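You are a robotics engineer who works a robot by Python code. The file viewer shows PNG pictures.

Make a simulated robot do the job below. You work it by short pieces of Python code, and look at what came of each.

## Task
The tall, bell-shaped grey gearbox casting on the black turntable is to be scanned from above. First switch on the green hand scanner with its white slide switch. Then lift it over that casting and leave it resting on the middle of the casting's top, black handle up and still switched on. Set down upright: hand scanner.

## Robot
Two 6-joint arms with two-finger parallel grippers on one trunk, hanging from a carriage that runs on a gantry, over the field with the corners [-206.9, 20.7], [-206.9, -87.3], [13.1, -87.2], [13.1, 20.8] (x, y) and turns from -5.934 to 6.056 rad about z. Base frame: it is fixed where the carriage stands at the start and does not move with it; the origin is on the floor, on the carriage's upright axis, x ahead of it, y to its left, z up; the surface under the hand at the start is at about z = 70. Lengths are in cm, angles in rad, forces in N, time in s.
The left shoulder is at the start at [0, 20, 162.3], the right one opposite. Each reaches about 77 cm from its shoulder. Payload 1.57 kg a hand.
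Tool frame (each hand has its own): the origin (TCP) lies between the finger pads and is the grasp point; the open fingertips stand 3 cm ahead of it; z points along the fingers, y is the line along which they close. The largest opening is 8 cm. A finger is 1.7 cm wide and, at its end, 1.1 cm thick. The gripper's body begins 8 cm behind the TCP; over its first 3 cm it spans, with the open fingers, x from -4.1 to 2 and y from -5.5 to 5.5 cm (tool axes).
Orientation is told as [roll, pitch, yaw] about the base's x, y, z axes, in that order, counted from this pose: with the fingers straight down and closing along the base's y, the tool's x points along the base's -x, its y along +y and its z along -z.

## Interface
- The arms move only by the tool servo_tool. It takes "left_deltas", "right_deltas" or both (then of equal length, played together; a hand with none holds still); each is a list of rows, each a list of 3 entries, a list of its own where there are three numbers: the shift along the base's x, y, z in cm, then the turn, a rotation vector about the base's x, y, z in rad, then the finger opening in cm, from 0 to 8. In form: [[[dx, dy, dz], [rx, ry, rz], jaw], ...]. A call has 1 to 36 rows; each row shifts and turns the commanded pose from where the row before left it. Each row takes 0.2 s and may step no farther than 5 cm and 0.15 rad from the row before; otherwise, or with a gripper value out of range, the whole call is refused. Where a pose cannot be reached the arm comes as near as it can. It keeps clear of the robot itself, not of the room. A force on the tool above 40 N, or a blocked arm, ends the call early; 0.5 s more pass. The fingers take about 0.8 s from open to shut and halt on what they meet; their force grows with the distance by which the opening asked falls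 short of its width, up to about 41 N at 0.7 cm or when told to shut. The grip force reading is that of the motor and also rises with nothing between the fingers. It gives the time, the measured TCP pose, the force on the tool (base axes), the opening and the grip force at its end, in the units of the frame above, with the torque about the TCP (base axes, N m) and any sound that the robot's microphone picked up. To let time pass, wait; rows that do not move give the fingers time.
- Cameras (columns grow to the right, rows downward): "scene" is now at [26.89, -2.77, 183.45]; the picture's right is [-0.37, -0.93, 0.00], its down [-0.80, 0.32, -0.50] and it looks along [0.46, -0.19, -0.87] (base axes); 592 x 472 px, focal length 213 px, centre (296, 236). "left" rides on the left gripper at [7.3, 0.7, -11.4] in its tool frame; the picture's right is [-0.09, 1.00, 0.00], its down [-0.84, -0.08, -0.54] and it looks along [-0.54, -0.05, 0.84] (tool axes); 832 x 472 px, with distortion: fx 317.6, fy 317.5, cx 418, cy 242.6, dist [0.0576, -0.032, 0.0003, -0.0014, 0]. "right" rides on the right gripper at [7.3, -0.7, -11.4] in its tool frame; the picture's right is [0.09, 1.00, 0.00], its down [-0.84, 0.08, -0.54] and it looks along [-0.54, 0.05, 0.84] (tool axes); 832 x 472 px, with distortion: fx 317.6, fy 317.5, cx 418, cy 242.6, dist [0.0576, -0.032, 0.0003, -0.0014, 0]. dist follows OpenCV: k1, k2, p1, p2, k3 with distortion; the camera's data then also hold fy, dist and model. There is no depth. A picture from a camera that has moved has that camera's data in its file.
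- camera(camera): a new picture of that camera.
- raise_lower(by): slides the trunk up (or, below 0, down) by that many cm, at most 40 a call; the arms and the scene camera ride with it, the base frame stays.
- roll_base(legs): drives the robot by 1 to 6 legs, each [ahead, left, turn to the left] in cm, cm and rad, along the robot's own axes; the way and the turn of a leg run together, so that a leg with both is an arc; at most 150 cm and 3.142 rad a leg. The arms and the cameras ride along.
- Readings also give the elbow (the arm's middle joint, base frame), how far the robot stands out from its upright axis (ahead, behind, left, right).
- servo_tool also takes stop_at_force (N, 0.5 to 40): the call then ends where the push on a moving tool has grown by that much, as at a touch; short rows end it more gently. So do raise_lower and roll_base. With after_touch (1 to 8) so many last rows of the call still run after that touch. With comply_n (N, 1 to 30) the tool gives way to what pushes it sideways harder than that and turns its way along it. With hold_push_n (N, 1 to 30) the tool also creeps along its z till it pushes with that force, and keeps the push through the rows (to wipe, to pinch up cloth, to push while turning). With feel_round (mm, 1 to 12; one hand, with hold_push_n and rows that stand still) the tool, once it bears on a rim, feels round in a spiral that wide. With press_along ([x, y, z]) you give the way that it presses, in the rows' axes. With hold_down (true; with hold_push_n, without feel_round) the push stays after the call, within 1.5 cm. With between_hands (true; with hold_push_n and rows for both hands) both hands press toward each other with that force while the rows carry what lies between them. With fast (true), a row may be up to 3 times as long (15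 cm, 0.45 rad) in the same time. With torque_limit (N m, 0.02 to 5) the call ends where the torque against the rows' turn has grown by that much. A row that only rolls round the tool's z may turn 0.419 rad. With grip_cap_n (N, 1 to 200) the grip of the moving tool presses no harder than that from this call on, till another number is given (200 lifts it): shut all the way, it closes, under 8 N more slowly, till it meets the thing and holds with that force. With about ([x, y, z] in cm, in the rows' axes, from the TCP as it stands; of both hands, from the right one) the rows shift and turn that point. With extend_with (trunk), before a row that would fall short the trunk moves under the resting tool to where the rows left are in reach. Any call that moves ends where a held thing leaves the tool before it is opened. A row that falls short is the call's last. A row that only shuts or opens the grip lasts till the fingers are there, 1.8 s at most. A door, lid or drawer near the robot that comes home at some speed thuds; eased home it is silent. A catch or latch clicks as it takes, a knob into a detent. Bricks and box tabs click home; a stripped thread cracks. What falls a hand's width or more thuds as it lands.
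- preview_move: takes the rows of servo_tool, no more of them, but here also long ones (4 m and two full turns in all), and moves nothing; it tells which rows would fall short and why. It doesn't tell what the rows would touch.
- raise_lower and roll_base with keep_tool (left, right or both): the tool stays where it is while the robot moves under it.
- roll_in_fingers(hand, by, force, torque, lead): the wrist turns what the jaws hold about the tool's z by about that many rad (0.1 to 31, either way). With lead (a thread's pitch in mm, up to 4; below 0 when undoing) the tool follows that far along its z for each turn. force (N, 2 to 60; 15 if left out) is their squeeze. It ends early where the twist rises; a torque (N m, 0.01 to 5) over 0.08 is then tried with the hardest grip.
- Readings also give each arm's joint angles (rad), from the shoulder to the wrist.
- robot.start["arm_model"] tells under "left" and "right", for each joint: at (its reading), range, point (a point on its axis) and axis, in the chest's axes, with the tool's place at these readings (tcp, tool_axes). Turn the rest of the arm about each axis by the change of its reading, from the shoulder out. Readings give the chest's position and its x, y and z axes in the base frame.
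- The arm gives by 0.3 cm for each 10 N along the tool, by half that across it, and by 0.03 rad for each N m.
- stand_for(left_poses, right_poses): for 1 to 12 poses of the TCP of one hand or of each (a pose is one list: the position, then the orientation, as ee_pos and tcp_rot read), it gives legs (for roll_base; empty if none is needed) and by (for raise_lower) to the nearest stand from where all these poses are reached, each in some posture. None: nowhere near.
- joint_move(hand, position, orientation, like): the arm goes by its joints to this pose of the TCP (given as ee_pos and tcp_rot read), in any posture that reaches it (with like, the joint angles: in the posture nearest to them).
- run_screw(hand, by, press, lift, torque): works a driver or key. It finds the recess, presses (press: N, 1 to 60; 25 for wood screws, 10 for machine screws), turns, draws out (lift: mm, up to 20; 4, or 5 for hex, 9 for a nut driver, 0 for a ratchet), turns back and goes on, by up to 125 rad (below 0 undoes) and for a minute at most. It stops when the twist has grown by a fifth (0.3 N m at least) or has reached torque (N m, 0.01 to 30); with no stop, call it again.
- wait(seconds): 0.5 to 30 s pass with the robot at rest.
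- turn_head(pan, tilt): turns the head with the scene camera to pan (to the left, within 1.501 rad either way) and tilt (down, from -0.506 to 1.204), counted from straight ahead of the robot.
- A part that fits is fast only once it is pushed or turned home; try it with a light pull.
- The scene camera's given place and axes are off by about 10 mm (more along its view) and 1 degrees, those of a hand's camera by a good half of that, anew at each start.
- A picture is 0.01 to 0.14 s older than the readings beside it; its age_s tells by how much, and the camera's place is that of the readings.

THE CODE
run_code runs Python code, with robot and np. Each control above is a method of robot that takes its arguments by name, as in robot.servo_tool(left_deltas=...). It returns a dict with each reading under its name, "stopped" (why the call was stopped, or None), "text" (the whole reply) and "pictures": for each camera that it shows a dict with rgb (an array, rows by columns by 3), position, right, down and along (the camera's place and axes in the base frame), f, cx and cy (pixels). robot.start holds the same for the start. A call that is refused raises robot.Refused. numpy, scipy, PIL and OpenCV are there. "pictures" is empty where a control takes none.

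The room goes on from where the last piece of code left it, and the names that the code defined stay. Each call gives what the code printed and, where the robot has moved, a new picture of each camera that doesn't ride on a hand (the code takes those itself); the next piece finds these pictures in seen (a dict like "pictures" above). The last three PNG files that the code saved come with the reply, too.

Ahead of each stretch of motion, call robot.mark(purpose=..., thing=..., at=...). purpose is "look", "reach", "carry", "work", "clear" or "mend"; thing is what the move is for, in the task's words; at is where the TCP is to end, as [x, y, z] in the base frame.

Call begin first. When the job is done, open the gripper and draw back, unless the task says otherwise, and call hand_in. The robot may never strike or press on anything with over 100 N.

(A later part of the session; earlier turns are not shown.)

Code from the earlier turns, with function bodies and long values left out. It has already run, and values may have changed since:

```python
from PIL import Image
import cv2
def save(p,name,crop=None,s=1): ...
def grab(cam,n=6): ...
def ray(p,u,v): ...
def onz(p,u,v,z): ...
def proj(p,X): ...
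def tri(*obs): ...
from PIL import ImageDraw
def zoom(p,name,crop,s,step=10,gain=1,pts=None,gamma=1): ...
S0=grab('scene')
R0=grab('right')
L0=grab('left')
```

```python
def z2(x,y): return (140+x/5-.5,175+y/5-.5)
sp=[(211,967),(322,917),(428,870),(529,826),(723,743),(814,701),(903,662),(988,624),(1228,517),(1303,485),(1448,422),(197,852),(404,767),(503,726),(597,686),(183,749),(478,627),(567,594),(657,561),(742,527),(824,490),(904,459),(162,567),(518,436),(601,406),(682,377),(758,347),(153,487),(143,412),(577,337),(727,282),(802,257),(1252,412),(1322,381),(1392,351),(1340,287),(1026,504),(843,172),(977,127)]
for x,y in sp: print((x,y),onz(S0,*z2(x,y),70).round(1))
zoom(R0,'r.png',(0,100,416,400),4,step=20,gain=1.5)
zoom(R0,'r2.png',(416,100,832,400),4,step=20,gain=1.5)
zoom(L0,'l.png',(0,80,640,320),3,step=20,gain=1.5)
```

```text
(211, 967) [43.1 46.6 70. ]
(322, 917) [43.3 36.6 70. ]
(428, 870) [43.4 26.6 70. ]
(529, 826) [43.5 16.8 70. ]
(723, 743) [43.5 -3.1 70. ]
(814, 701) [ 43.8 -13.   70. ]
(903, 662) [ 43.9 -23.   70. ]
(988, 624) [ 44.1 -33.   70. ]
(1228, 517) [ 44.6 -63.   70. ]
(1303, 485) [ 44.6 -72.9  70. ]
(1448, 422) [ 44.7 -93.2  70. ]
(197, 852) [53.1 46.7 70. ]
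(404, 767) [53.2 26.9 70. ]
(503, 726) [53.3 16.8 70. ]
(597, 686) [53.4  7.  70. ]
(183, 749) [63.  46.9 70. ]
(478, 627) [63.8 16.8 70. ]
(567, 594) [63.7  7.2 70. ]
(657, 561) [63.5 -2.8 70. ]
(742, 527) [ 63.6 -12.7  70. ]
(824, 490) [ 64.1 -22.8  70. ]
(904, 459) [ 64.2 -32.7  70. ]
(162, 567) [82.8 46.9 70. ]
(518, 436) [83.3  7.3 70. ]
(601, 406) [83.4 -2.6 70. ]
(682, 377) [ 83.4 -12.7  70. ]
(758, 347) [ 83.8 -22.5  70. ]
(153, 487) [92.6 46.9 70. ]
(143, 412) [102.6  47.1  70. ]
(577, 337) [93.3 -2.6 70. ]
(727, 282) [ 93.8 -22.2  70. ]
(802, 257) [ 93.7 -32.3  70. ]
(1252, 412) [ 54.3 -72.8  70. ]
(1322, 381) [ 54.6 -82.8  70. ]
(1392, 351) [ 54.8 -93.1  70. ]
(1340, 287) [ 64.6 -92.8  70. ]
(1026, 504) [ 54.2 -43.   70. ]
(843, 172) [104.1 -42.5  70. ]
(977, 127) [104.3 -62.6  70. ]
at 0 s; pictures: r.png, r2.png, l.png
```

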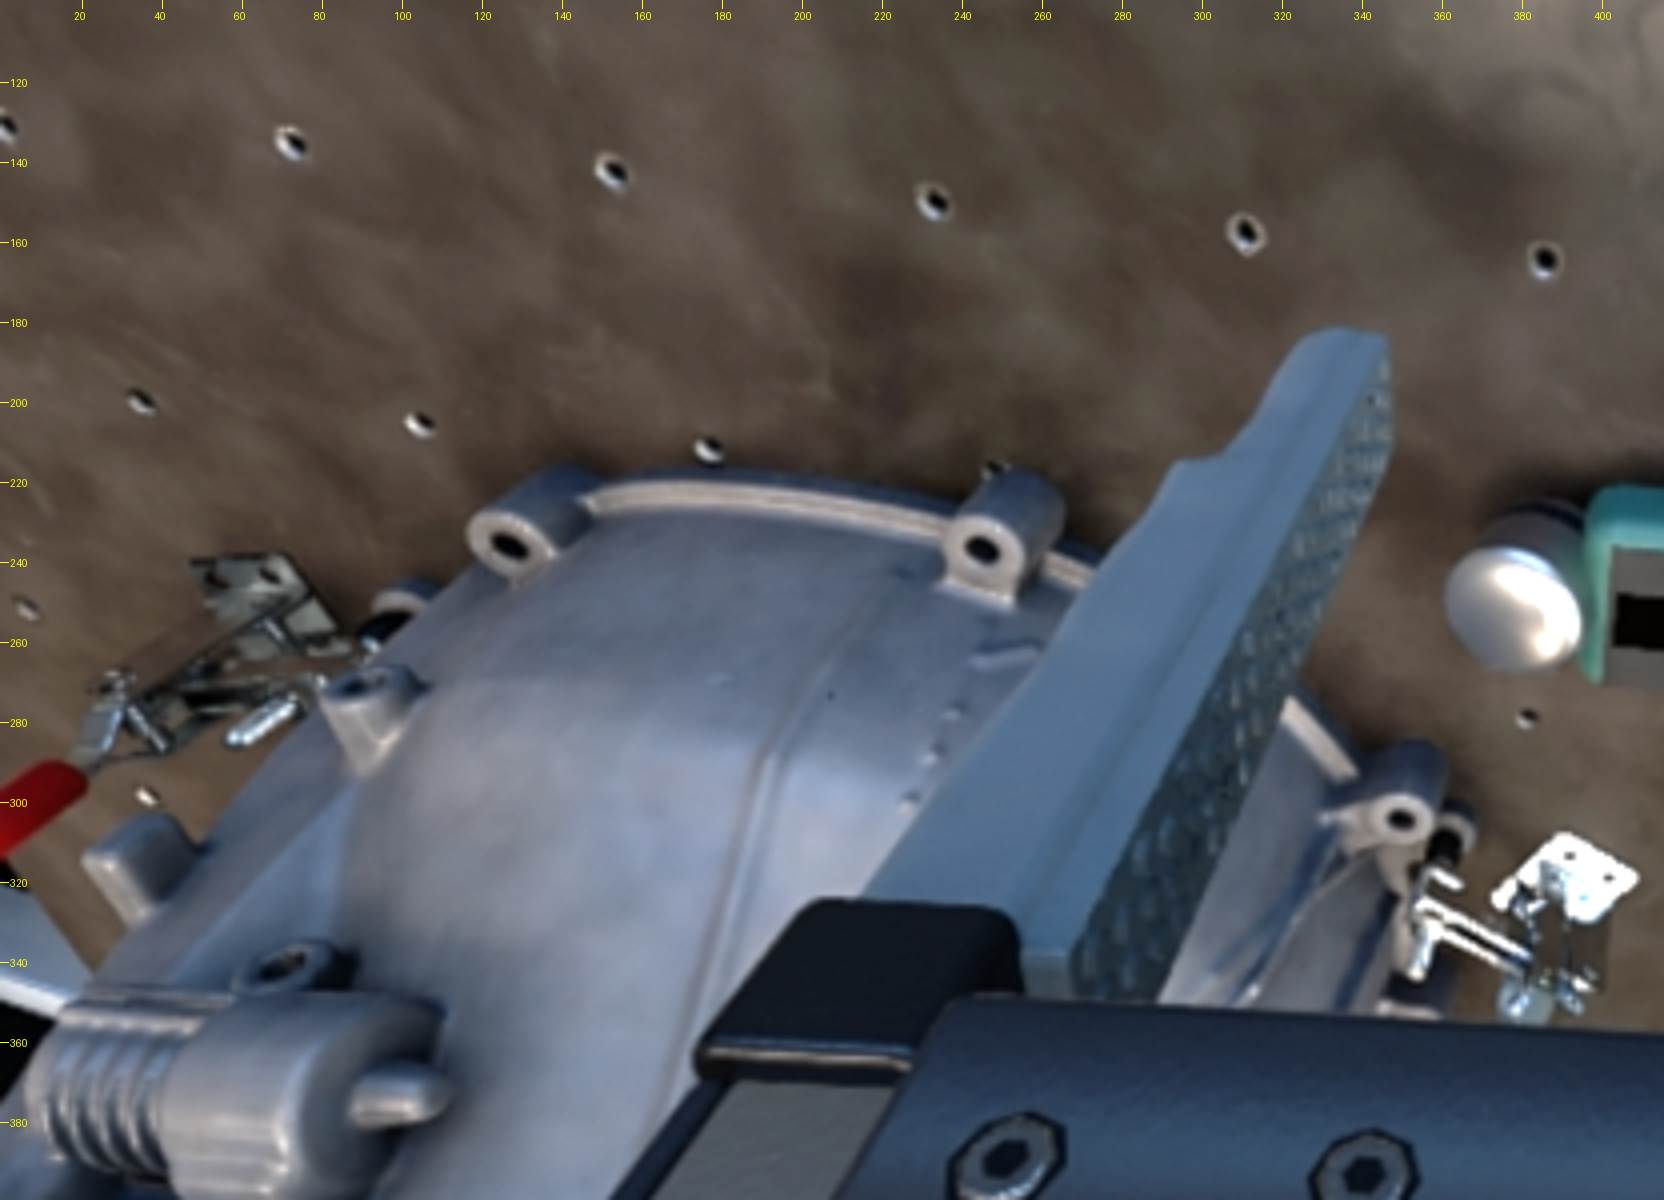

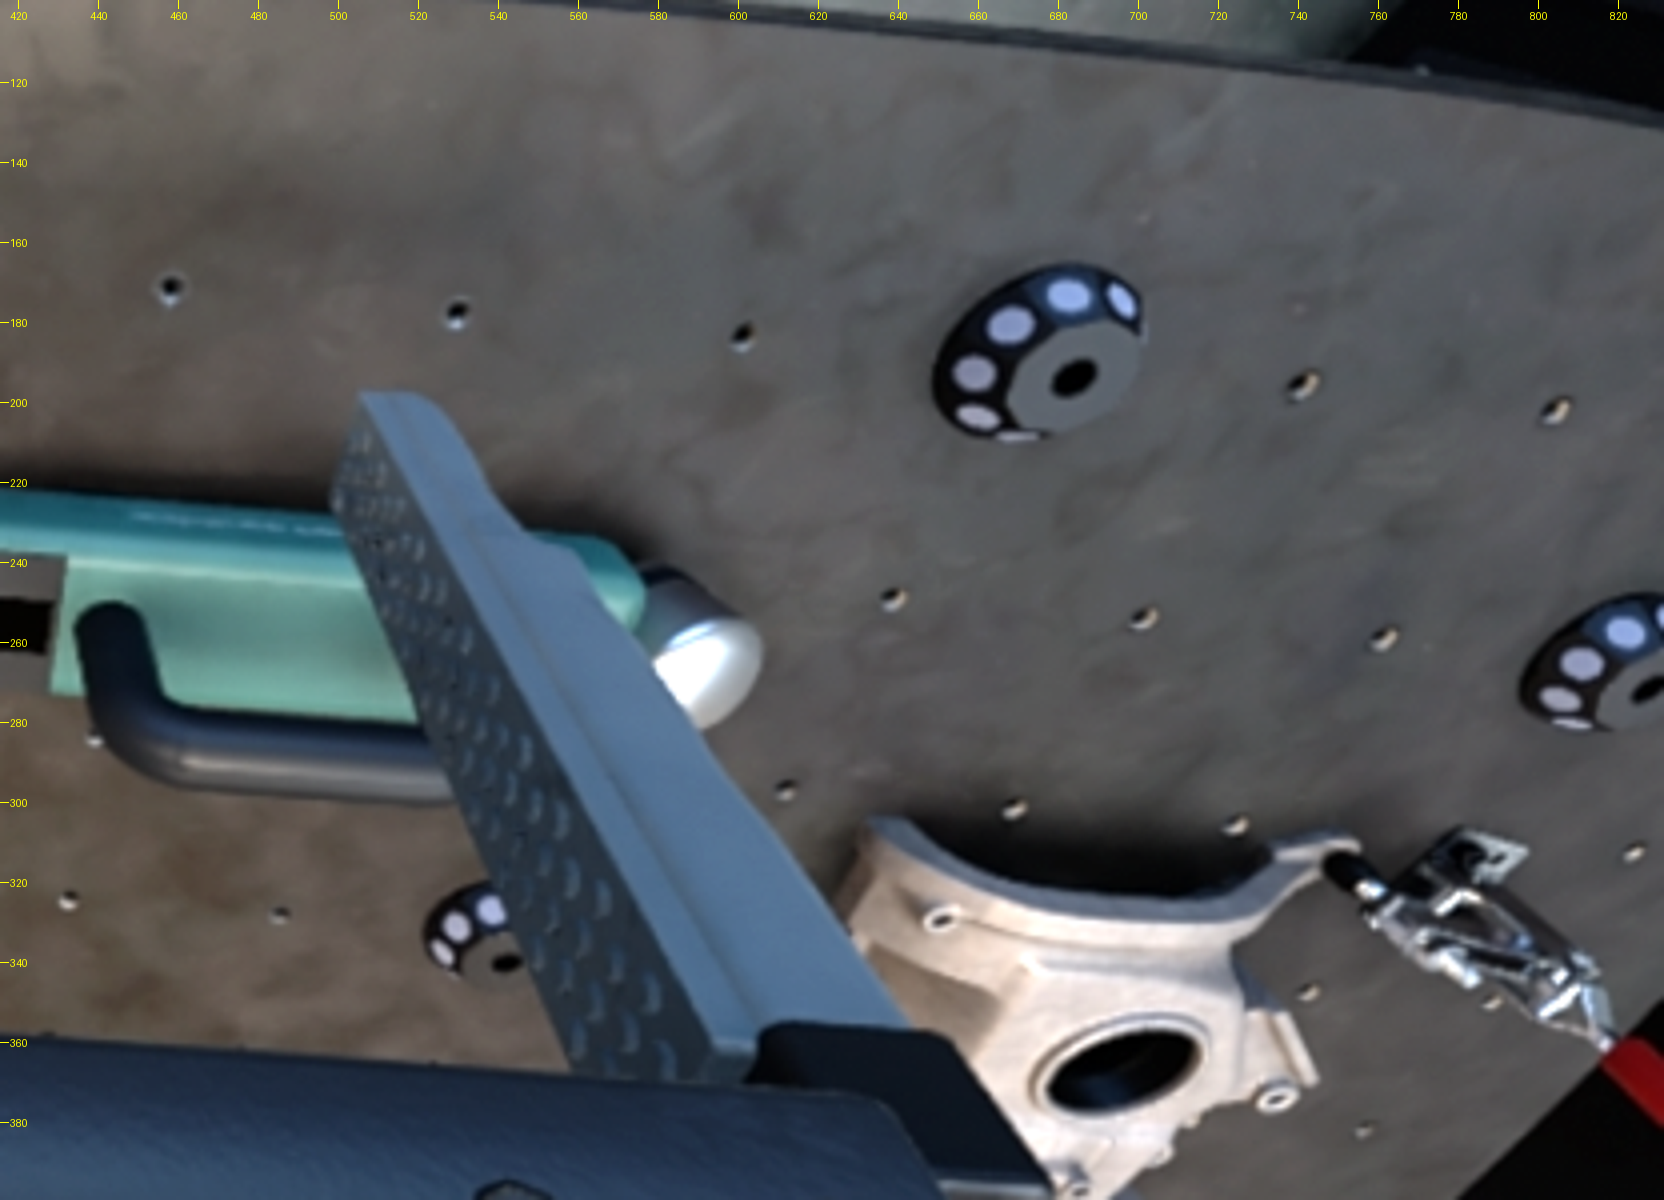

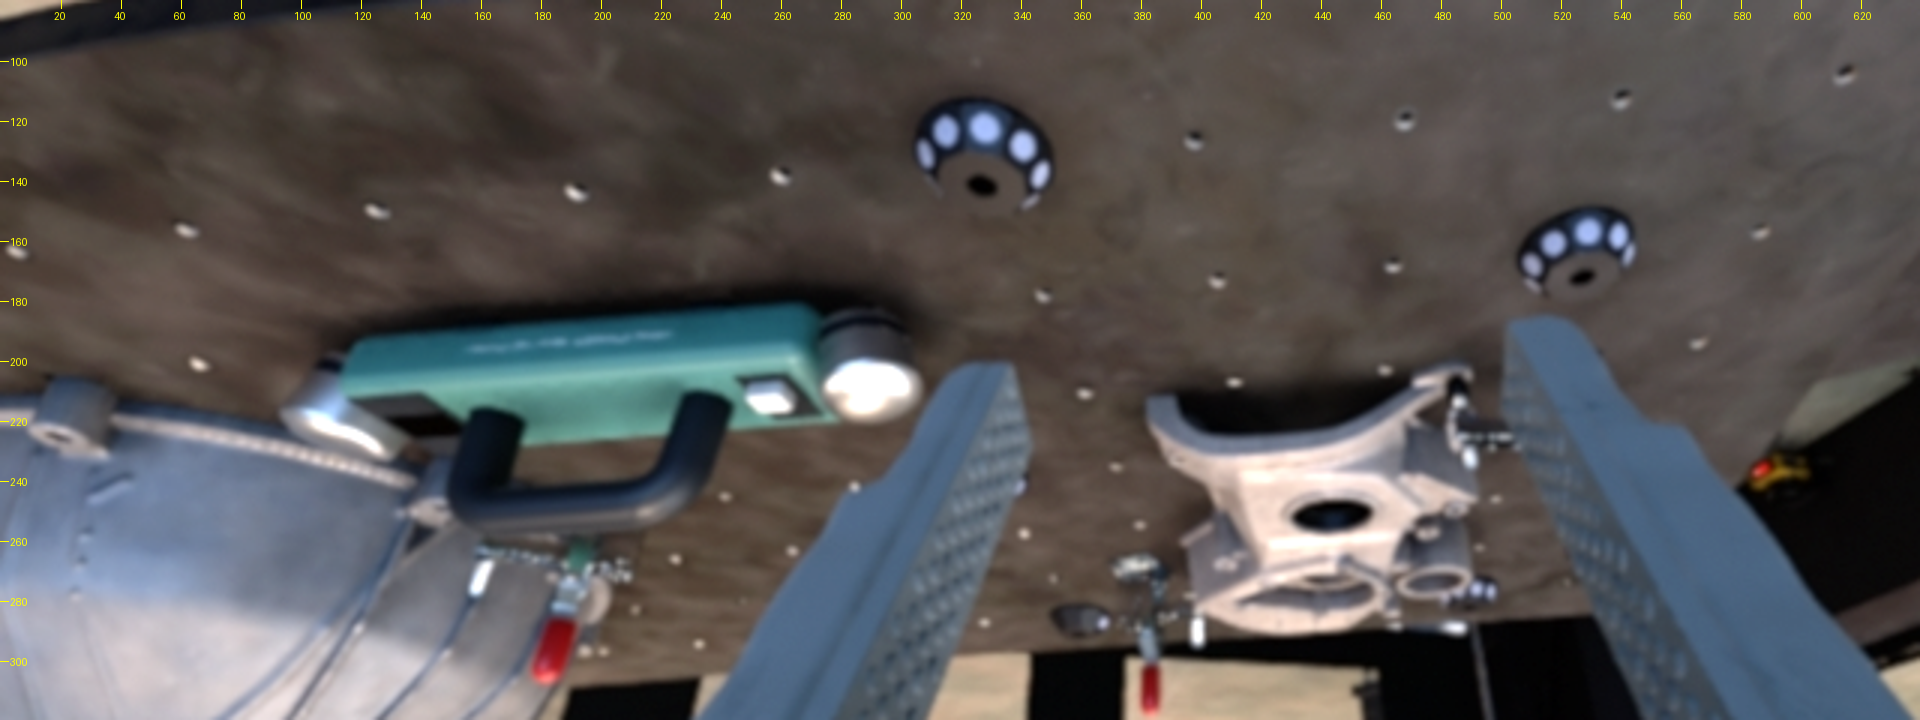

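```python
from scipy.optimize import least_squares
from scipy.spatial.transform import Rotation as Rot
R_0=np.diag([-1.,1,-1])
def toolR(rpy): return Rot.from_euler('xyz',rpy).as_matrix()@R_0
def corr(p,e):
    M=np.stack([p['right'],p['down'],p['along']],1).astype(float)
    q=dict(p); q['position']=np.array(p['position'])+M@e[:3]
    M2=M@Rot.from_rotvec(e[3:6]).as_matrix()
    q['right'],q['down'],q['along']=M2.T
    return q
gobs=[]
def addg(cam,p,uvs,sig):
    for u,v in uvs:
        X=onz(p,u,v,70); i=round((X[0]-43)/10); j=round((X[1]-7)/9.93)
        gobs.append((cam,p,u,v,i,j,sig))
addg('scene',S0,[z2(*a) for a in sp],0.4)
rp=[(291,144),(612,173),(933,202),(1246,234),(1545,261),(141,402),(419,424),(708,449),(26,608),(1527,718),(147,797)]
addg('right',R0,[(x/4-.5,100+y/4-.5) for x,y in rp],0.4)
rp=[(170,288),(457,313),(742,336),(1302,385),(1555,410),(892,598),(1143,617),(1383,638),(786,790),(1014,808),(1236,825),(1634,852),(68,900),(280,914),(1308,991),(1365,1131)]
addg('right',R0,[(416+x/4-.5,100+y/4-.5) for x,y in rp],0.4)
lp=[(17,250),(187,229),(377,209),(576,191),(780,175),(1194,140),(1405,120),(1622,99),(1845,75),(199,363),(1043,295),(1217,281),(1393,265),(1761,231),(1698,342),(1385,369),(1234,381),(1085,393),(1117,467),(725,496),(675,559),(793,551),(1024,533),(1140,524)]
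addg('left',L0,[(x/3-.5,80+y/3-.5) for x,y in lp],0.5)
st=robot.start
fobs=[]
for cam,p,l in [('right',R0,[(345.8,183.5,1,-1),(347.7,213.3,-1,-1),(505,198,1,1),(498,225.8,-1,1)]),('left',L0,[(337.2,201.2,1,-1),(343.8,227.8,-1,-1),(501.8,186.8,1,1),(500.5,216,-1,1)])]:
    for u,v,a,b in l: fobs.append((cam,p,u,v,a,b,np.array(st[cam+'_ee_pos']),toolR(st[cam+'_tcp_rot'])))
cams=['scene','right','left']
def unpack(x): return {c:x[6*k:6*k+6] for k,c in enumerate(cams)},x[18:]
def gridpt(g,i,j):
    c,s=np.cos(g[3]),np.sin(g[3]); return np.array([g[0]+g[4]*(c*i-s*j),g[1]+g[4]*(s*i+c*j),g[2]])
def res(x):
    E,g=unpack(x);r=[]
    for cam,p,u,v,i,j,sig in gobs: r+=list((proj(corr(p,E[cam]),gridpt(g,i,j))[0]-[u,v])/sig)
    for cam,p,u,v,a,b,t,R in fobs: r+=list((proj(corr(p,E[cam]),t+R@np.array([a*g[5],b*g[6],g[7]]))[0]-[u,v])/1.5)
    for c in cams:
        k=1 if c=='scene' else .55
        r+=list(E[c][:3]/(0.7*k))+list(E[c][3:]/(0.012*k))
    r+=[(g[2]-70)/1,(g[4]-10)/0.1,(g[5]-.8)/.2,(g[6]-4)/.05,(g[7]-3)/.1]
    return np.array(r)
x0=np.r_[np.zeros(18),43,7,70,0,10,.8,4,3]
sol=least_squares(res,x0,loss='soft_l1');E,G=unpack(sol.x)
np.set_printoptions(suppress=True,precision=3,linewidth=150)
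print(E,G);print(np.abs(res(sol.x)).max(),np.std(res(sol.x)))
print(np.sqrt(np.diag(np.linalg.inv(sol.jac.T@sol.jac))))
print(res(sol.x)[-39:])
S,Rr,Ll=corr(S0,E['scene']),corr(R0,E['right']),corr(L0,E['left'])
print('disp corner near-right',tri((Rr,402.4,235.8),(Ll,115.5,212.3),(S,326.3,284.6)))
print('disp corner near-left',tri((Rr,432.2,238.2),(Ll,139.8,210.4),(S,319.2,287.6)))
print('switch top',tri((Ll,256.5,214.3),(S,285.3,297.3)))
print('target',tri((Rr,684,193.7),(Ll,327,141.5),(S,265.2,331.6)))
print('boss',tri((Rr,245,236.6),(Ll,19,225),(S,359.2,265.8)))
print('boss2',tri((Rr,127,235.7),(S,*z2(1215,396))))
print('boss3',tri((Rr,349.7,304.3),(S,*z2(934,411))))
```

```text
{'scene': array([ 1.094,  0.168, -0.238, -0.002,  0.002,  0.016]), 'right': array([-0.217,  0.374, -0.694,  0.005, -0.009,  0.002]), 'left': array([-0.242,  0.217,  0.157, -0.002, -0.001, -0.   ])} [43.094  6.449 69.956 -0.004  9.963  0.802  4.029  3.001]
2.4058726411973907 0.5393934788282171
[0.301 0.416 0.26  0.003 0.002 0.003 0.048 0.071 0.172 0.001 0.001 0.002 0.057 0.072 0.209 0.002 0.002 0.002 0.141 0.064 0.16  0.003 0.019 0.035
 0.047 0.096]
[ 0.529  0.668  0.024 -0.247 -0.45  -0.359 -0.39  -0.754 -0.355 -0.095  0.104  0.866  0.263  0.065  0.037  0.306  1.563  0.24  -0.341 -0.199  0.178
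  1.297 -0.564  0.971 -1.803  0.783 -1.392  0.231 -0.627  0.563  0.409 -0.283 -0.219 -0.058 -0.044 -0.367  0.011  0.59   0.013]
disp corner near-right (array([ 51.06, -30.45,  74.88]), [0.11, 0.05, 0.09])
disp corner near-left (array([ 51.05, -26.34,  74.94]), [0.11, 0.04, 0.09])
switch top (array([53.08, -8.35, 76.03]), [0.1, 0.1])
target (array([42.69,  6.4 , 72.12]), [0.07, 0.17, 0.22])
boss (array([ 53.94, -52.39,  73.45]), [0.07, 0.09, 0.08])
boss2 (array([ 54.93, -68.07,  73.96]), [0.01, 0.01])
boss3 (array([ 65.88, -38.22,  73.29]), [0.03, 0.03])
at 0 s; pictures: none, as the robot has not moved
```

```python
zt=74.9
print('disp R',[onz(Rr,u,v,zt).round(2) for u,v in [(402.4,235.8),(432.2,238.2),(428,272.5),(400,270)]])
print('slot L',[onz(Ll,u,v,zt).round(2) for u,v in [(244,205),(262,203.8),(274,218),(256.5,219.3)]])
print('slot S',[onz(S,u,v,zt).round(2) for u,v in [(288.8,298.5),(284,300.8),(281.2,293.3),(285.8,291.5)]])
print('knob L top',[onz(Ll,u,v,76).round(2) for u,v in [(248,211.5),(259.5,211),(264.3,216.5),(253,217.5)]])
print('knob L bot',[onz(Ll,u,v,zt).round(2) for u,v in [(249.5,206.8),(260.5,206)]])
print('dome right',tri((Rr,377.5,252),(S,329.4,277.8)))
print('dome left',tri((Ll,290.5,210),(S,275.6,300)))
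print('foot r',tri((Rr,443,256),(Ll,165,219)), 'foot l',onz(Ll,235.3,213.5,zt))
# handle bar axis: planes
def plane(p,a,b):
    o,r1=ray(p,*a);_,r2=ray(p,*b);n=np.cross(r1,r2);n/=np.linalg.norm(n);return n,n@o
pl=[plane(Rr,(470,277),(518,280)),plane(Rr,(470,297.3),(525,299.5)),plane(Ll,(172,242.6),(210,240.3)),plane(Ll,(175,258.5),(210,256.3))]
for y in (-22,-15):
    f=lambda q:[abs(n@np.array([q[0],y,q[1]])-d)-q[2] for n,d in pl]
    s=least_squares(f,[54,80.5,1.1]);print(y,s.x,s.fun)
# casting base rim
rim=[z2(*a) for a in [(1140,449),(1180,428),(1050,453),(1000,440),(970,425),(897,357),(884,280),(895,235),(930,178),(975,142)]]
P=np.array([onz(S,u,v,71.3) for u,v in rim]+[onz(Rr,u,v,71.3) for u,v in [(150,222),(180,220),(210,223),(232,228.5),(268,240),(323,274),(338,291)]])
s=least_squares(lambda q:np.hypot(P[:,0]-q[0],P[:,1]-q[1])-q[2],[75,-58,21]);print(s.x,s.fun)
for z in (115,118,120,122,124,126,128): print(z,onz(S,380,162.8,z),onz(S,376.5,169.5,z))
```

```text
disp R [array([ 50.94, -30.39,  74.9 ]), array([ 50.96, -26.28,  74.9 ]), array([ 56.93, -26.25,  74.9 ]), array([ 56.84, -30.39,  74.9 ])]
slot L [array([51.91, -9.88, 74.9 ]), array([51.97, -6.97, 74.9 ]), array([56.19, -7.08, 74.9 ]), array([ 56.17, -10.14,  74.9 ])]
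slot S [array([52.05, -9.88, 74.9 ]), array([51.93, -7.24, 74.9 ]), array([55.99, -7.28, 74.9 ]), array([55.94, -9.78, 74.9 ])]
knob L top [array([52.25, -9.19, 76.  ]), array([52.36, -7.37, 76.  ]), array([53.98, -7.43, 76.  ]), array([54.01, -9.34, 76.  ])]
knob L bot [array([52.49, -9.31, 74.9 ]), array([52.51, -7.5 , 74.9 ])]
dome right (array([ 53.7 , -33.66,  75.21]), [0.06, 0.06])
dome left (array([54.01, -3.36, 74.99]), [0.16, 0.16])
foot r (array([ 53.81, -24.41,  74.97]), [0.06, 0.06]) foot l [ 54.013 -12.565  74.9  ]
-22 [53.869 81.244  1.272] [-0.002 -0.002  0.002  0.002]
-15 [53.263 81.718  1.208] [-0.036 -0.037  0.035  0.038]
[ 75.724 -60.905  22.516] [ 0.033 -0.396  0.042  0.198  0.192  0.47  -0.761 -1.163 -0.357  1.336 -0.17  -0.135 -0.127 -0.228  0.057  0.498  0.511]
115 [ 83.628 -69.417 115.   ] [ 80.568 -65.496 115.   ]
118 [ 81.117 -66.541 118.   ] [ 78.191 -62.792 118.   ]
120 [ 79.443 -64.624 120.   ] [ 76.606 -60.989 120.   ]
122 [ 77.769 -62.707 122.   ] [ 75.021 -59.186 122.   ]
124 [ 76.095 -60.79  124.   ] [ 73.437 -57.384 124.   ]
126 [ 74.421 -58.873 126.   ] [ 71.852 -55.581 126.   ]
128 [ 72.748 -56.956 128.   ] [ 70.267 -53.778 128.   ]
at 0 s; pictures: none, as the robot has not moved
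```

```python
AM=robot.start['arm_model']
def fk(h,q):
    m=AM[h];R=np.eye(3);t=np.zeros(3);pts=[]
    for i in range(7):
        a=np.array(m['axis'][i]);p=np.array(m['point'][i]);pts.append(R@p+t)
        Ri=Rot.from_rotvec(a*(q[i]-m['at'][i])).as_matrix()
        t=t+R@(p-Ri@p);R=R@Ri
    return R@np.array(m['tcp'])+t,R@np.array(m['tool_axes']).T,pts
idx=[0,1,3,4,5,6]
def ik(h,P,R,chest,q0):
    def f(x):
        q=np.zeros(7);q[idx]=x;p,r,_=fk(h,q)
        return np.r_[p+chest-P,20*Rot.from_matrix(r@R.T).as_rotvec()]
    s=least_squares(f,np.array(q0)[idx]);q=np.zeros(7);q[idx]=s.x
    return q,np.linalg.norm(s.fun)
th=1.19
zr=np.array([np.sin(th),0,-np.cos(th)]);xr=np.array([0,-1.,0]);RG=np.stack([xr,np.cross(zr,xr),zr],1)
RL=toolR([0,-0.75,-0.63]);zl=RL[:,2]
PG=np.array([53.92,-18.5,81.2]);PL=np.array([50.4,-8.9,75.75])-3*zl
qr=np.array([0,0,0,1.2,0,-.4,-1.57]);ql=np.array([-.5,.5,0,1,0,-.6,0])
ch=np.array([0,0,124.3])
for P in (PG-9*zr,PG): print('R',P,*ik('right',P,RG,ch,qr))
for P in (PL-8*zl,PL,PL+[3,0,0]): print('L',P,*ik('left',P,RL,ch,ql))
for P in ([76,-60.8,139.3],[76,-60.8,135.3],np.array([76,-60.8,135.3])-8*zr): print('place',P,*ik('right',np.array(P),RG,np.array([8.5,-40,163.6]),qr))
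def line(p0,R0_,p1,R1,j0,j1,n,ease=True):
    s=np.linspace(0,1,n+1)
    if ease:
        w=np.minimum(1,np.minimum(np.arange(1,n+1),np.arange(n,0,-1))/3.);s=np.r_[0,np.cumsum(w)]/w.sum()
    rv=Rot.from_matrix(R1@R0_.T).as_rotvec();d=np.array(p1)-np.array(p0)
    return [[list(map(float,d*(s[i+1]-s[i]))),list(map(float,rv*(s[i+1]-s[i]))),float(j1)] for i in range(n)]
def pose(r,h): return np.array(r[h+'_ee_pos']),toolR(r[h+'_tcp_rot'])
up=np.array([0,0,38.])
rowsR=line(*pose(st,'right'),PG-9*zr+up,RG,8,5.6,17)
rowsL=line(*pose(st,'left'),PL-8*zl+up,RL,8,0,17)
print(max(np.linalg.norm(r[1]) for r in rowsR))
pv=robot.preview_move(right_deltas=rowsR+[[list(9*zr),[0,0,0],5.6],[[0,0,0],[0,0,0],2.5]],left_deltas=rowsL+[[list(8*zl),[0,0,0],0],[[3,0,0],[0,0,0],0]])
print(pv['text'])
for h,rows in (('right',rowsR),('left',rowsL)):
    p,R=pose(st,h);q=np.array(st[h+'_joint angles'])
    for r in rows:
        p=p+r[0];R=Rot.from_rotvec(r[1]).as_matrix()@R;q,e=ik(h,p,R,np.array([0,0,162.3]),q);print(h,p.round(1),q.round(2),round(e,2))
```

```text
R [ 45.565 -18.5    84.545] [-0.059 -0.077  0.     1.75  -0.117 -0.486 -1.445] 2.2511550689119732e-14
R [ 53.92 -18.5   81.2 ] [-0.044  0.227  0.     1.23  -0.153 -0.271 -1.407] 9.175413414597908e-13
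L [44.341 -4.483 83.799] [-0.449  0.297  0.     1.583  0.135 -1.141 -0.189] 1.8642280098317388e-14
L [48.748 -7.695 77.945] [-0.473  0.508  0.     0.991  0.155 -0.76  -0.228] 3.115164423062926e-10
L [51.748 -7.695 77.945] [-0.442  0.658  0.     0.712  0.215 -0.64  -0.312] 3.20193627081819e-14
place [76, -60.8, 139.3] [ 0.018  0.755  0.     1.119  0.027 -0.684 -1.598] 1.0391058306715542e-13
place [76, -60.8, 135.3] [ 0.018  0.739  0.     0.981  0.033 -0.53  -1.606] 4.826081548874715e-13
place [ 68.573 -60.8   138.273] [ 0.022  0.481  0.     1.591  0.026 -0.881 -1.595] 3.3434441719030305e-14
0.12587937396236987
left hand would fall short: row 10, 11, 12, 13, 14, 15, 16, 17, 18 (row 10: joint 5 at its end (1 is at the shoulder); short by 2.7 cm and 0.035 rad; another posture of the arm reaches the last pose; with extend_with the robot looks for a place from which the rows are in reach)
right hand would fall short: row 1, 2, 3, 4, 5, 6, 7, 8, 9, 10, 11, 12, 13, 14, 15, 16, 17, 18, 19 (row 1: joint 5 at its end (1 is at the shoulder); short by 0.5 cm and 0.035 rad; another posture of the arm reaches the last pose; with extend_with the robot looks for a place from which the rows are in reach)
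right [ 35.7 -28.8 100.5] [ 0.23  0.48  0.    0.6  -0.02 -1.05 -0.26] 0.0
right [ 36.1 -28.4 101.5] [ 0.2   0.39  0.    0.8  -0.05 -1.12 -0.27] 0.0
right [ 36.8 -27.7 103. ] [ 0.15  0.31  0.    1.   -0.1  -1.16 -0.3 ] 0.0
right [ 37.5 -27.  104.5] [ 0.11  0.24  0.    1.15 -0.15 -1.17 -0.34] 0.0
right [ 38.2 -26.3 106. ] [ 0.06  0.19  0.    1.27 -0.19 -1.16 -0.38] 0.0
right [ 38.8 -25.5 107.5] [ 0.02  0.14  0.    1.37 -0.24 -1.14 -0.42] 0.0
right [ 39.5 -24.8 109. ] [-0.02  0.1   0.    1.45 -0.28 -1.1  -0.47] 0.0
right [ 40.2 -24.1 110.5] [-0.05  0.06  0.    1.51 -0.32 -1.06 -0.53] 0.0
right [ 40.9 -23.4 112. ] [-0.08  0.03  0.    1.57 -0.35 -1.01 -0.58] 0.0
right [ 41.5 -22.7 113.5] [-0.1   0.    0.    1.62 -0.38 -0.94 -0.65] 0.0
right [ 42.2 -22.  115. ] [-0.11 -0.02  0.    1.65 -0.4  -0.87 -0.73] 0.0
right [ 42.9 -21.3 116.5] [-0.12 -0.04  0.    1.68 -0.4  -0.8  -0.81] 0.0
right [ 43.5 -20.6 118. ] [-0.11 -0.06  0.    1.71 -0.38 -0.72 -0.92] 0.0
right [ 44.2 -19.9 119.5] [-0.1  -0.07  0.    1.73 -0.34 -0.64 -1.05] 0.0
right [ 44.9 -19.2 121. ] [-0.08 -0.08  0.    1.74 -0.26 -0.56 -1.22] 0.0
right [ 45.3 -18.7 122. ] [-0.07 -0.08  0.    1.75 -0.17 -0.51 -1.36] 0.0
right [ 45.6 -18.5 122.5] [-0.06 -0.08  0.    1.75 -0.12 -0.49 -1.45] 0.0
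left [ 23.4  19.3 100.5] [-0.04 -0.36  0.    1.52 -0.02 -0.65  0.05] 0.0
left [ 24.4  18.2 101.5] [-0.09 -0.35  0.    1.55 -0.04 -0.68  0.08] 0.0
left [ 25.8  16.6 102.9] [-0.16 -0.33  0.    1.6  -0.05 -0.74  0.1 ] 0.0
left [ 27.2  15.  104.4] [-0.21 -0.31  0.    1.64 -0.05 -0.78  0.11] 0.0
left [ 28.7  13.3 105.8] [-0.25 -0.28  0.    1.67 -0.05 -0.83  0.11] 0.0
left [ 30.1  11.7 107.3] [-0.29 -0.25  0.    1.7  -0.04 -0.87  0.1 ] 0.0
left [ 31.5  10.1 108.7] [-0.32 -0.21  0.    1.72 -0.03 -0.92  0.09] 0.0
left [ 32.9   8.5 110.2] [-0.34 -0.16  0.    1.74 -0.02 -0.96  0.06] 0.0
left [ 34.4   6.9 111.6] [-0.37 -0.12  0.    1.74 -0.   -0.99  0.04] 0.0
left [ 35.8   5.2 113.1] [-0.38 -0.07  0.    1.74  0.01 -1.03  0.01] 0.0
left [ 37.2   3.6 114.5] [-0.4  -0.01  0.    1.73  0.03 -1.06 -0.02] 0.0
left [ 38.6   2.  116. ] [-0.41  0.05  0.    1.72  0.05 -1.08 -0.05] 0.0
left [ 40.1   0.4 117.4] [-0.42  0.1   0.    1.7   0.07 -1.1  -0.08] 0.0
left [ 41.5  -1.2 118.9] [-0.43  0.17  0.    1.67  0.09 -1.12 -0.12] 0.0
left [ 42.9  -2.9 120.3] [-0.44  0.23  0.    1.63  0.11 -1.13 -0.15] 0.0
left [ 43.9  -3.9 121.3] [-0.45  0.27  0.    1.6   0.13 -1.14 -0.18] 0.0
left [ 44.3  -4.5 121.8] [-0.45  0.3   0.    1.58  0.14 -1.14 -0.19] 0.0
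at 0 s; pictures: scene
```

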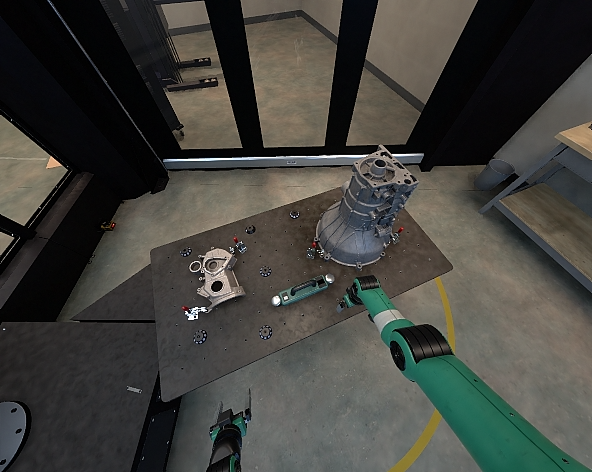

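```python
def jline(h,q0,q1,jaw,n):
    w=np.minimum(1,np.minimum(np.arange(1,n+1),np.arange(n,0,-1))/3.);s=np.r_[0,np.cumsum(w)]/w.sum()
    F=[fk(h,np.array(q0)+(np.array(q1)-q0)*k) for k in s]
    return [[list(map(float,F[i+1][0]-F[i][0])),list(map(float,Rot.from_matrix(F[i+1][1]@F[i][1].T).as_rotvec())),float(jaw)] for i in range(n)]
ch=np.array([0,0,125.3])
RL=toolR([0,-0.80,-0.60]);zl=RL[:,2];PL=np.array([50.4,-8.9,75.75])-3*zl
RLp=toolR([0,-0.92,-0.60]);PLp=PL+[-4,2.5,5]
qR1,_=ik('right',PG-9*zr,RG,ch,qr);qL1,_=ik('left',PLp,RLp,ch,ql)
print(qR1,qL1,ik('right',PG,RG,ch,qr),ik('left',PL,RL,ch,ql),ik('left',PL+[4,0,0],RL,ch,ql),sep='\n')
rowsR=jline('right',st['right_joint angles'],qR1,5.6,17);rowsL=jline('left',st['left_joint angles'],qL1,0,17)
print(max(np.linalg.norm(r[1]) for r in rowsR))
print(np.cumsum([r[0] for r in rowsR],0)+st['right_ee_pos'])
print(np.sum([r[0] for r in rowsL],0)+st['left_ee_pos'])
pv=robot.preview_move(right_deltas=rowsR+[[list(9*zr),[0,0,0],5.6],[[0,0,0],[0,0,0],2.5]],left_deltas=rowsL+line(PLp,RLp,PL,RL,0,0,1)+[[[4,0,0],[0,0,0],0]])
print(pv['text'])
```

```text
[-0.059 -0.075  0.     1.706 -0.128 -0.444 -1.434]
[-0.467  0.213  0.     1.502  0.147 -0.805 -0.184]
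(array([-0.044,  0.239,  0.   ,  1.17 , -0.186, -0.222, -1.373]), np.float64(1.427745567829144e-12))
(array([-0.483,  0.483,  0.   ,  0.951,  0.14 , -0.642, -0.194]), np.float64(7.501746884742939e-13))
(array([-0.441,  0.725,  0.   ,  0.491,  0.273, -0.436, -0.36 ]), np.float64(2.934897196217259e-14))
0.13097626839386708
[[ 35.993 -28.995  99.991]
 [ 37.018 -28.816 100.046]
 [ 38.493 -28.478 100.31 ]
 [ 39.881 -28.058 100.791]
 [ 41.168 -27.558 101.485]
 [ 42.341 -26.983 102.39 ]
 [ 43.389 -26.338 103.501]
 [ 44.3   -25.628 104.812]
 [ 45.062 -24.862 106.317]
 [ 45.665 -24.045 108.008]
 [ 46.101 -23.188 109.877]
 [ 46.361 -22.298 111.915]
 [ 46.438 -21.387 114.112]
 [ 46.326 -20.463 116.457]
 [ 46.02  -19.538 118.939]
 [ 45.708 -18.927 120.664]
 [ 45.518 -18.624 121.546]]
[ 44.71   -5.335 119.94 ]
every row is in reach
at 0 s; pictures: scene
```

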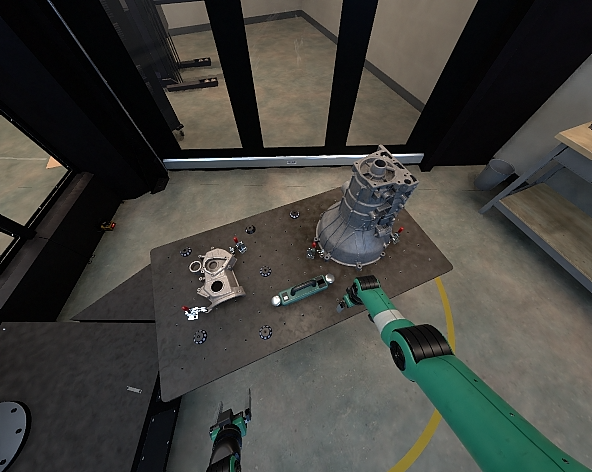

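```python
robot.mark(purpose="reach",thing="green hand scanner",at=[45.6,-18.5,84.5])
r=robot.servo_tool(right_deltas=rowsR,left_deltas=rowsL);print(r['text'])
r1=r
S1=grab('scene');R1=grab('right');L1=grab('left')
save(R1,'r.png',s=2);save(L1,'l.png',s=2)
```

```text
time: 4.0
left_ee_pos: [44.49, -5.28, 119.87]
left_tcp_rot: [0.008, -0.92, -0.604]
left_contact_force: [0.1, -1.0, 0.4]
left_torque: [0.0, -0.02, -0.03]
left_opening: 0.01
left_finger_force: 31.5
left_joint angles: [-0.475, 0.213, 0.0, 1.503, 0.131, -0.803, -0.169]
left_elbow: [8.82, 15.32, 133.26]
right_ee_pos: [45.68, -18.5, 121.48]
right_tcp_rot: [-1.185, 0.0, 1.57]
right_contact_force: [0.1, -0.1, 0.4]
right_torque: [-0.03, -0.01, 0.01]
right_opening: 5.62
right_finger_force: 0.1
right_joint angles: [-0.059, -0.068, 0.0, 1.702, -0.127, -0.45, -1.435]
right_elbow: [1.63, -20.02, 131.75]
left joints allow a turn about the tool's z of: [2.793, -3.142]
right joints allow a turn about the tool's z of: [4.363, -1.571]
trunk travel left (down, up): [-62.2, 1.4]
robot x, y, heading: [0.45, 0.06, 0.002]
stands out: [50.0, 9.4, 28.5, 28.2]
chest position: [-0.02, -0.01, 162.32]
chest axes: [[1.0, 0.0, 0.0], [0.0, 1.0, 0.0], [0.0, 0.0, 1.0]]
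head pan, tilt: [-0.382, 1.045]
at 4 s; pictures: scene, r.png, l.png
```

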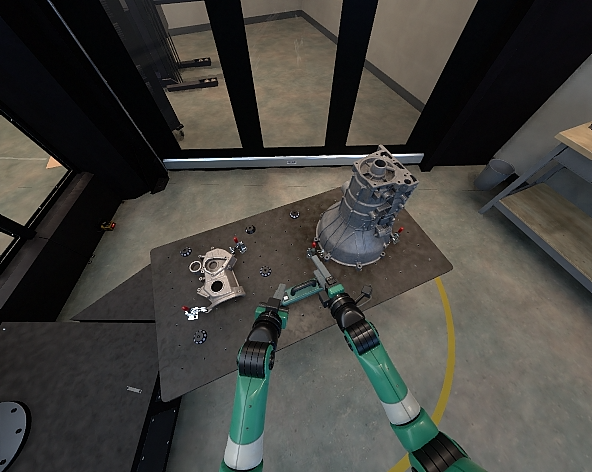

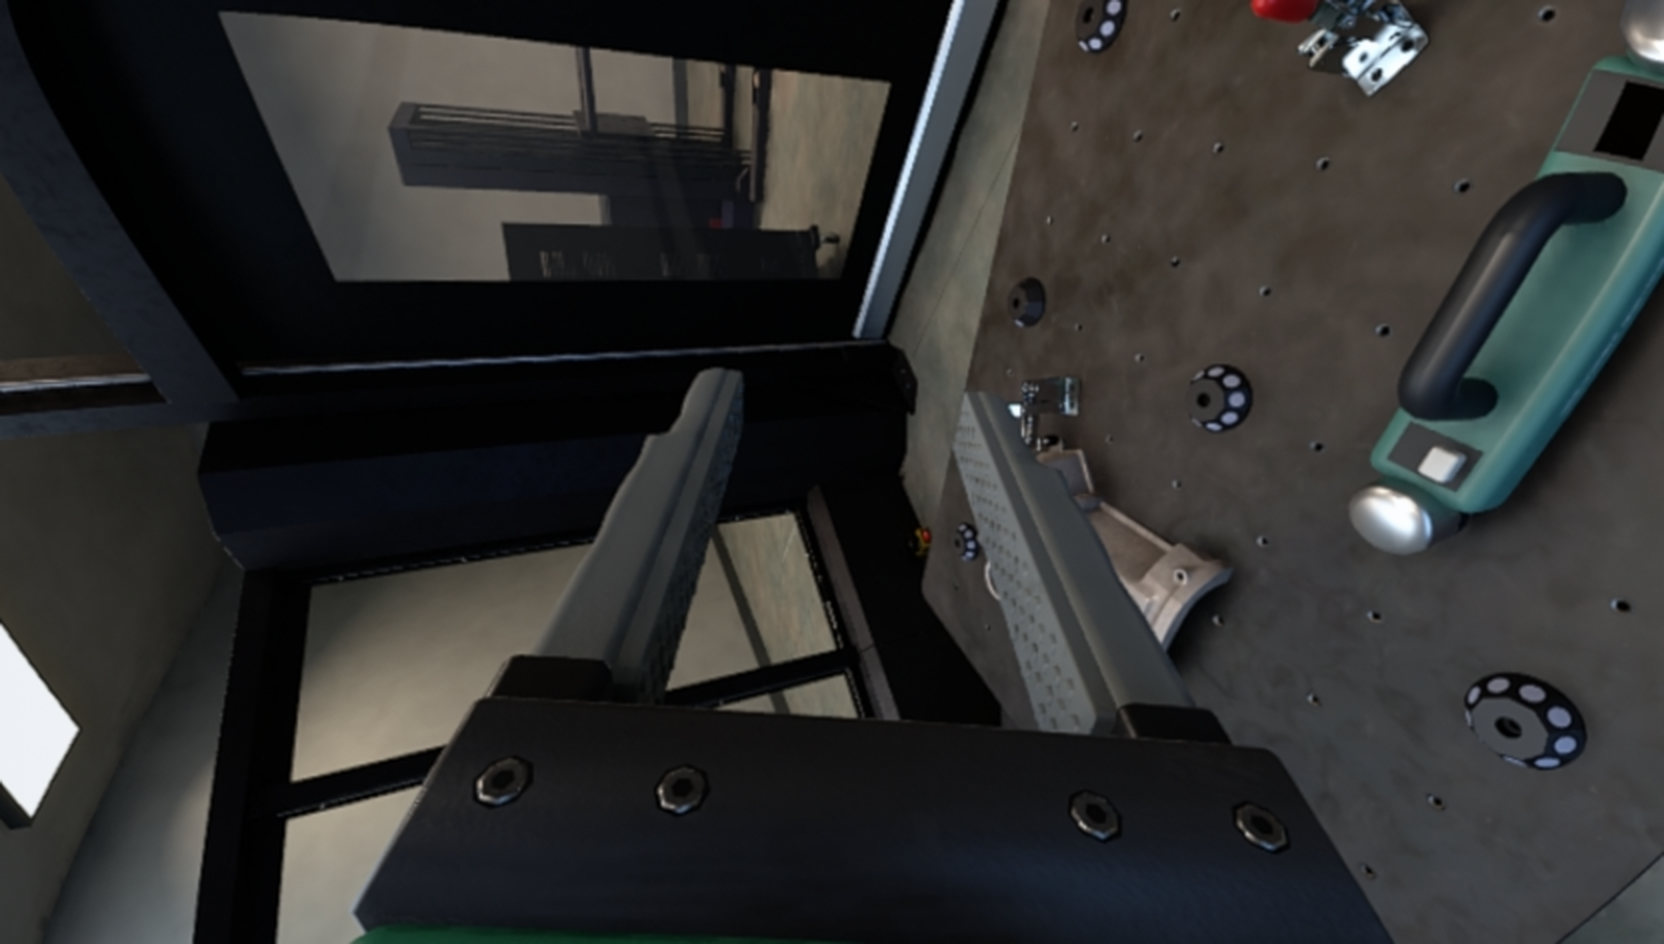

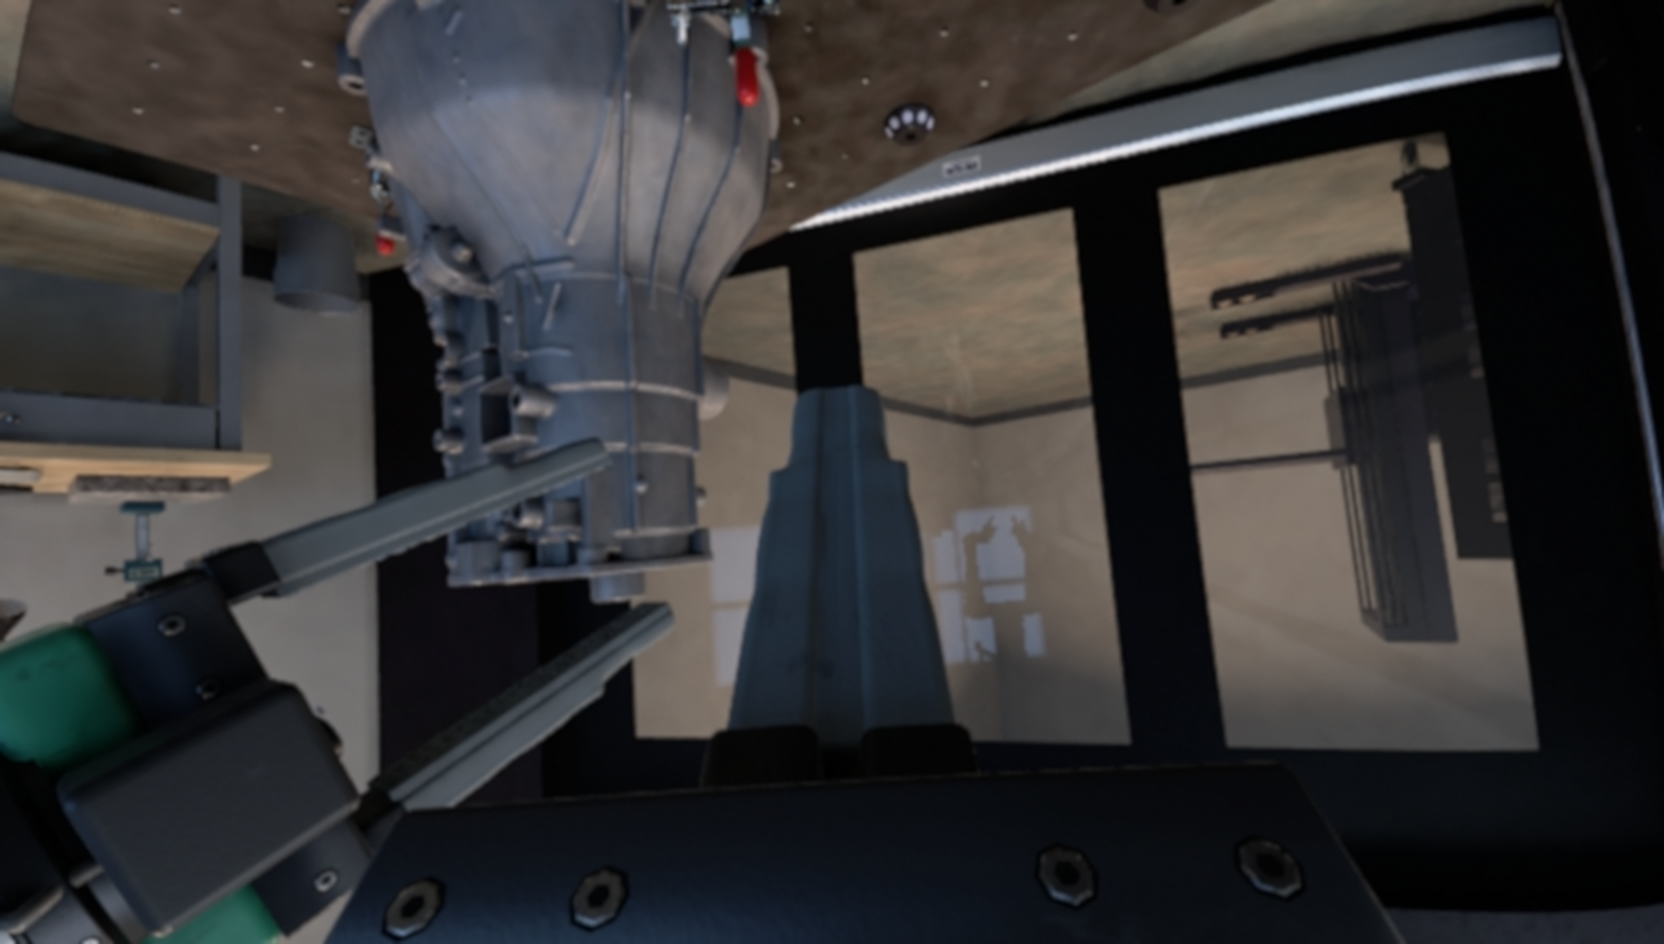

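```python
zoom(L1,'l.png',(215,250,365,315),10,gain=1.6)
zoom(R1,'r.png',(660,20,832,290),5,gain=1.4)
rp1=[(1547,14),(1462,186),(1382,329),(1317,446),(1263,540),(1218,620),(1374,615),(1314,698),(1621,605),(1436,801),(1368,871),(1323,163),(1265,291),(1177,484),(1218,148),(1175,262),(1141,357),(1175,14),(1138,135),(1106,238),(1075,126),(1049,219)]
lp1=[(174,10),(153,65),(139,110),(307,64),(255,147),(944,33),(1073,37),(865,81),(984,83),(791,184),(810,29)]
R1c,L1c=corr(R1,E['right']),corr(L1,E['left'])
for x,y in rp1: print(onz(R1c,x/2-.5,y/2-.5,70))
for x,y in lp1: print(onz(L1c,x/2-.5,y/2-.5,70))
```

```text
[ 63.262 -33.161  70.   ]
[ 63.358 -23.164  70.   ]
[ 63.471 -13.191  70.   ]
[63.411 -3.127 70.   ]
[63.477  6.847 70.   ]
[63.495 17.024 70.   ]
[53.438  6.926 70.   ]
[53.42 16.92 70.  ]
[43.328 -3.115 70.   ]
[43.345 16.998 70.   ]
[43.299 27.092 70.   ]
[ 73.389 -23.201  70.   ]
[ 73.434 -13.164  70.   ]
[73.509  6.939 70.   ]
[ 83.43  -23.164  70.   ]
[ 83.534 -13.141  70.   ]
[83.398 -3.25  70.   ]
[ 93.399 -33.249  70.   ]
[ 93.453 -23.285  70.   ]
[ 93.518 -13.279  70.   ]
[103.36  -23.282  70.   ]
[103.747 -13.317  70.   ]
[ 43.158 -74.012  70.   ]
[ 43.083 -84.114  70.   ]
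[ 43.205 -93.813  70.   ]
[ 53.155 -74.083  70.   ]
[ 53.139 -93.961  70.   ]
[ 93.393 -23.867  70.   ]
[103.515 -13.792  70.   ]
[ 93.417 -33.894  70.   ]
[103.328 -23.886  70.   ]
[103.103 -53.672  70.   ]
[ 83.556 -33.82   70.   ]
at 4 s; pictures: l.png, r.png
```

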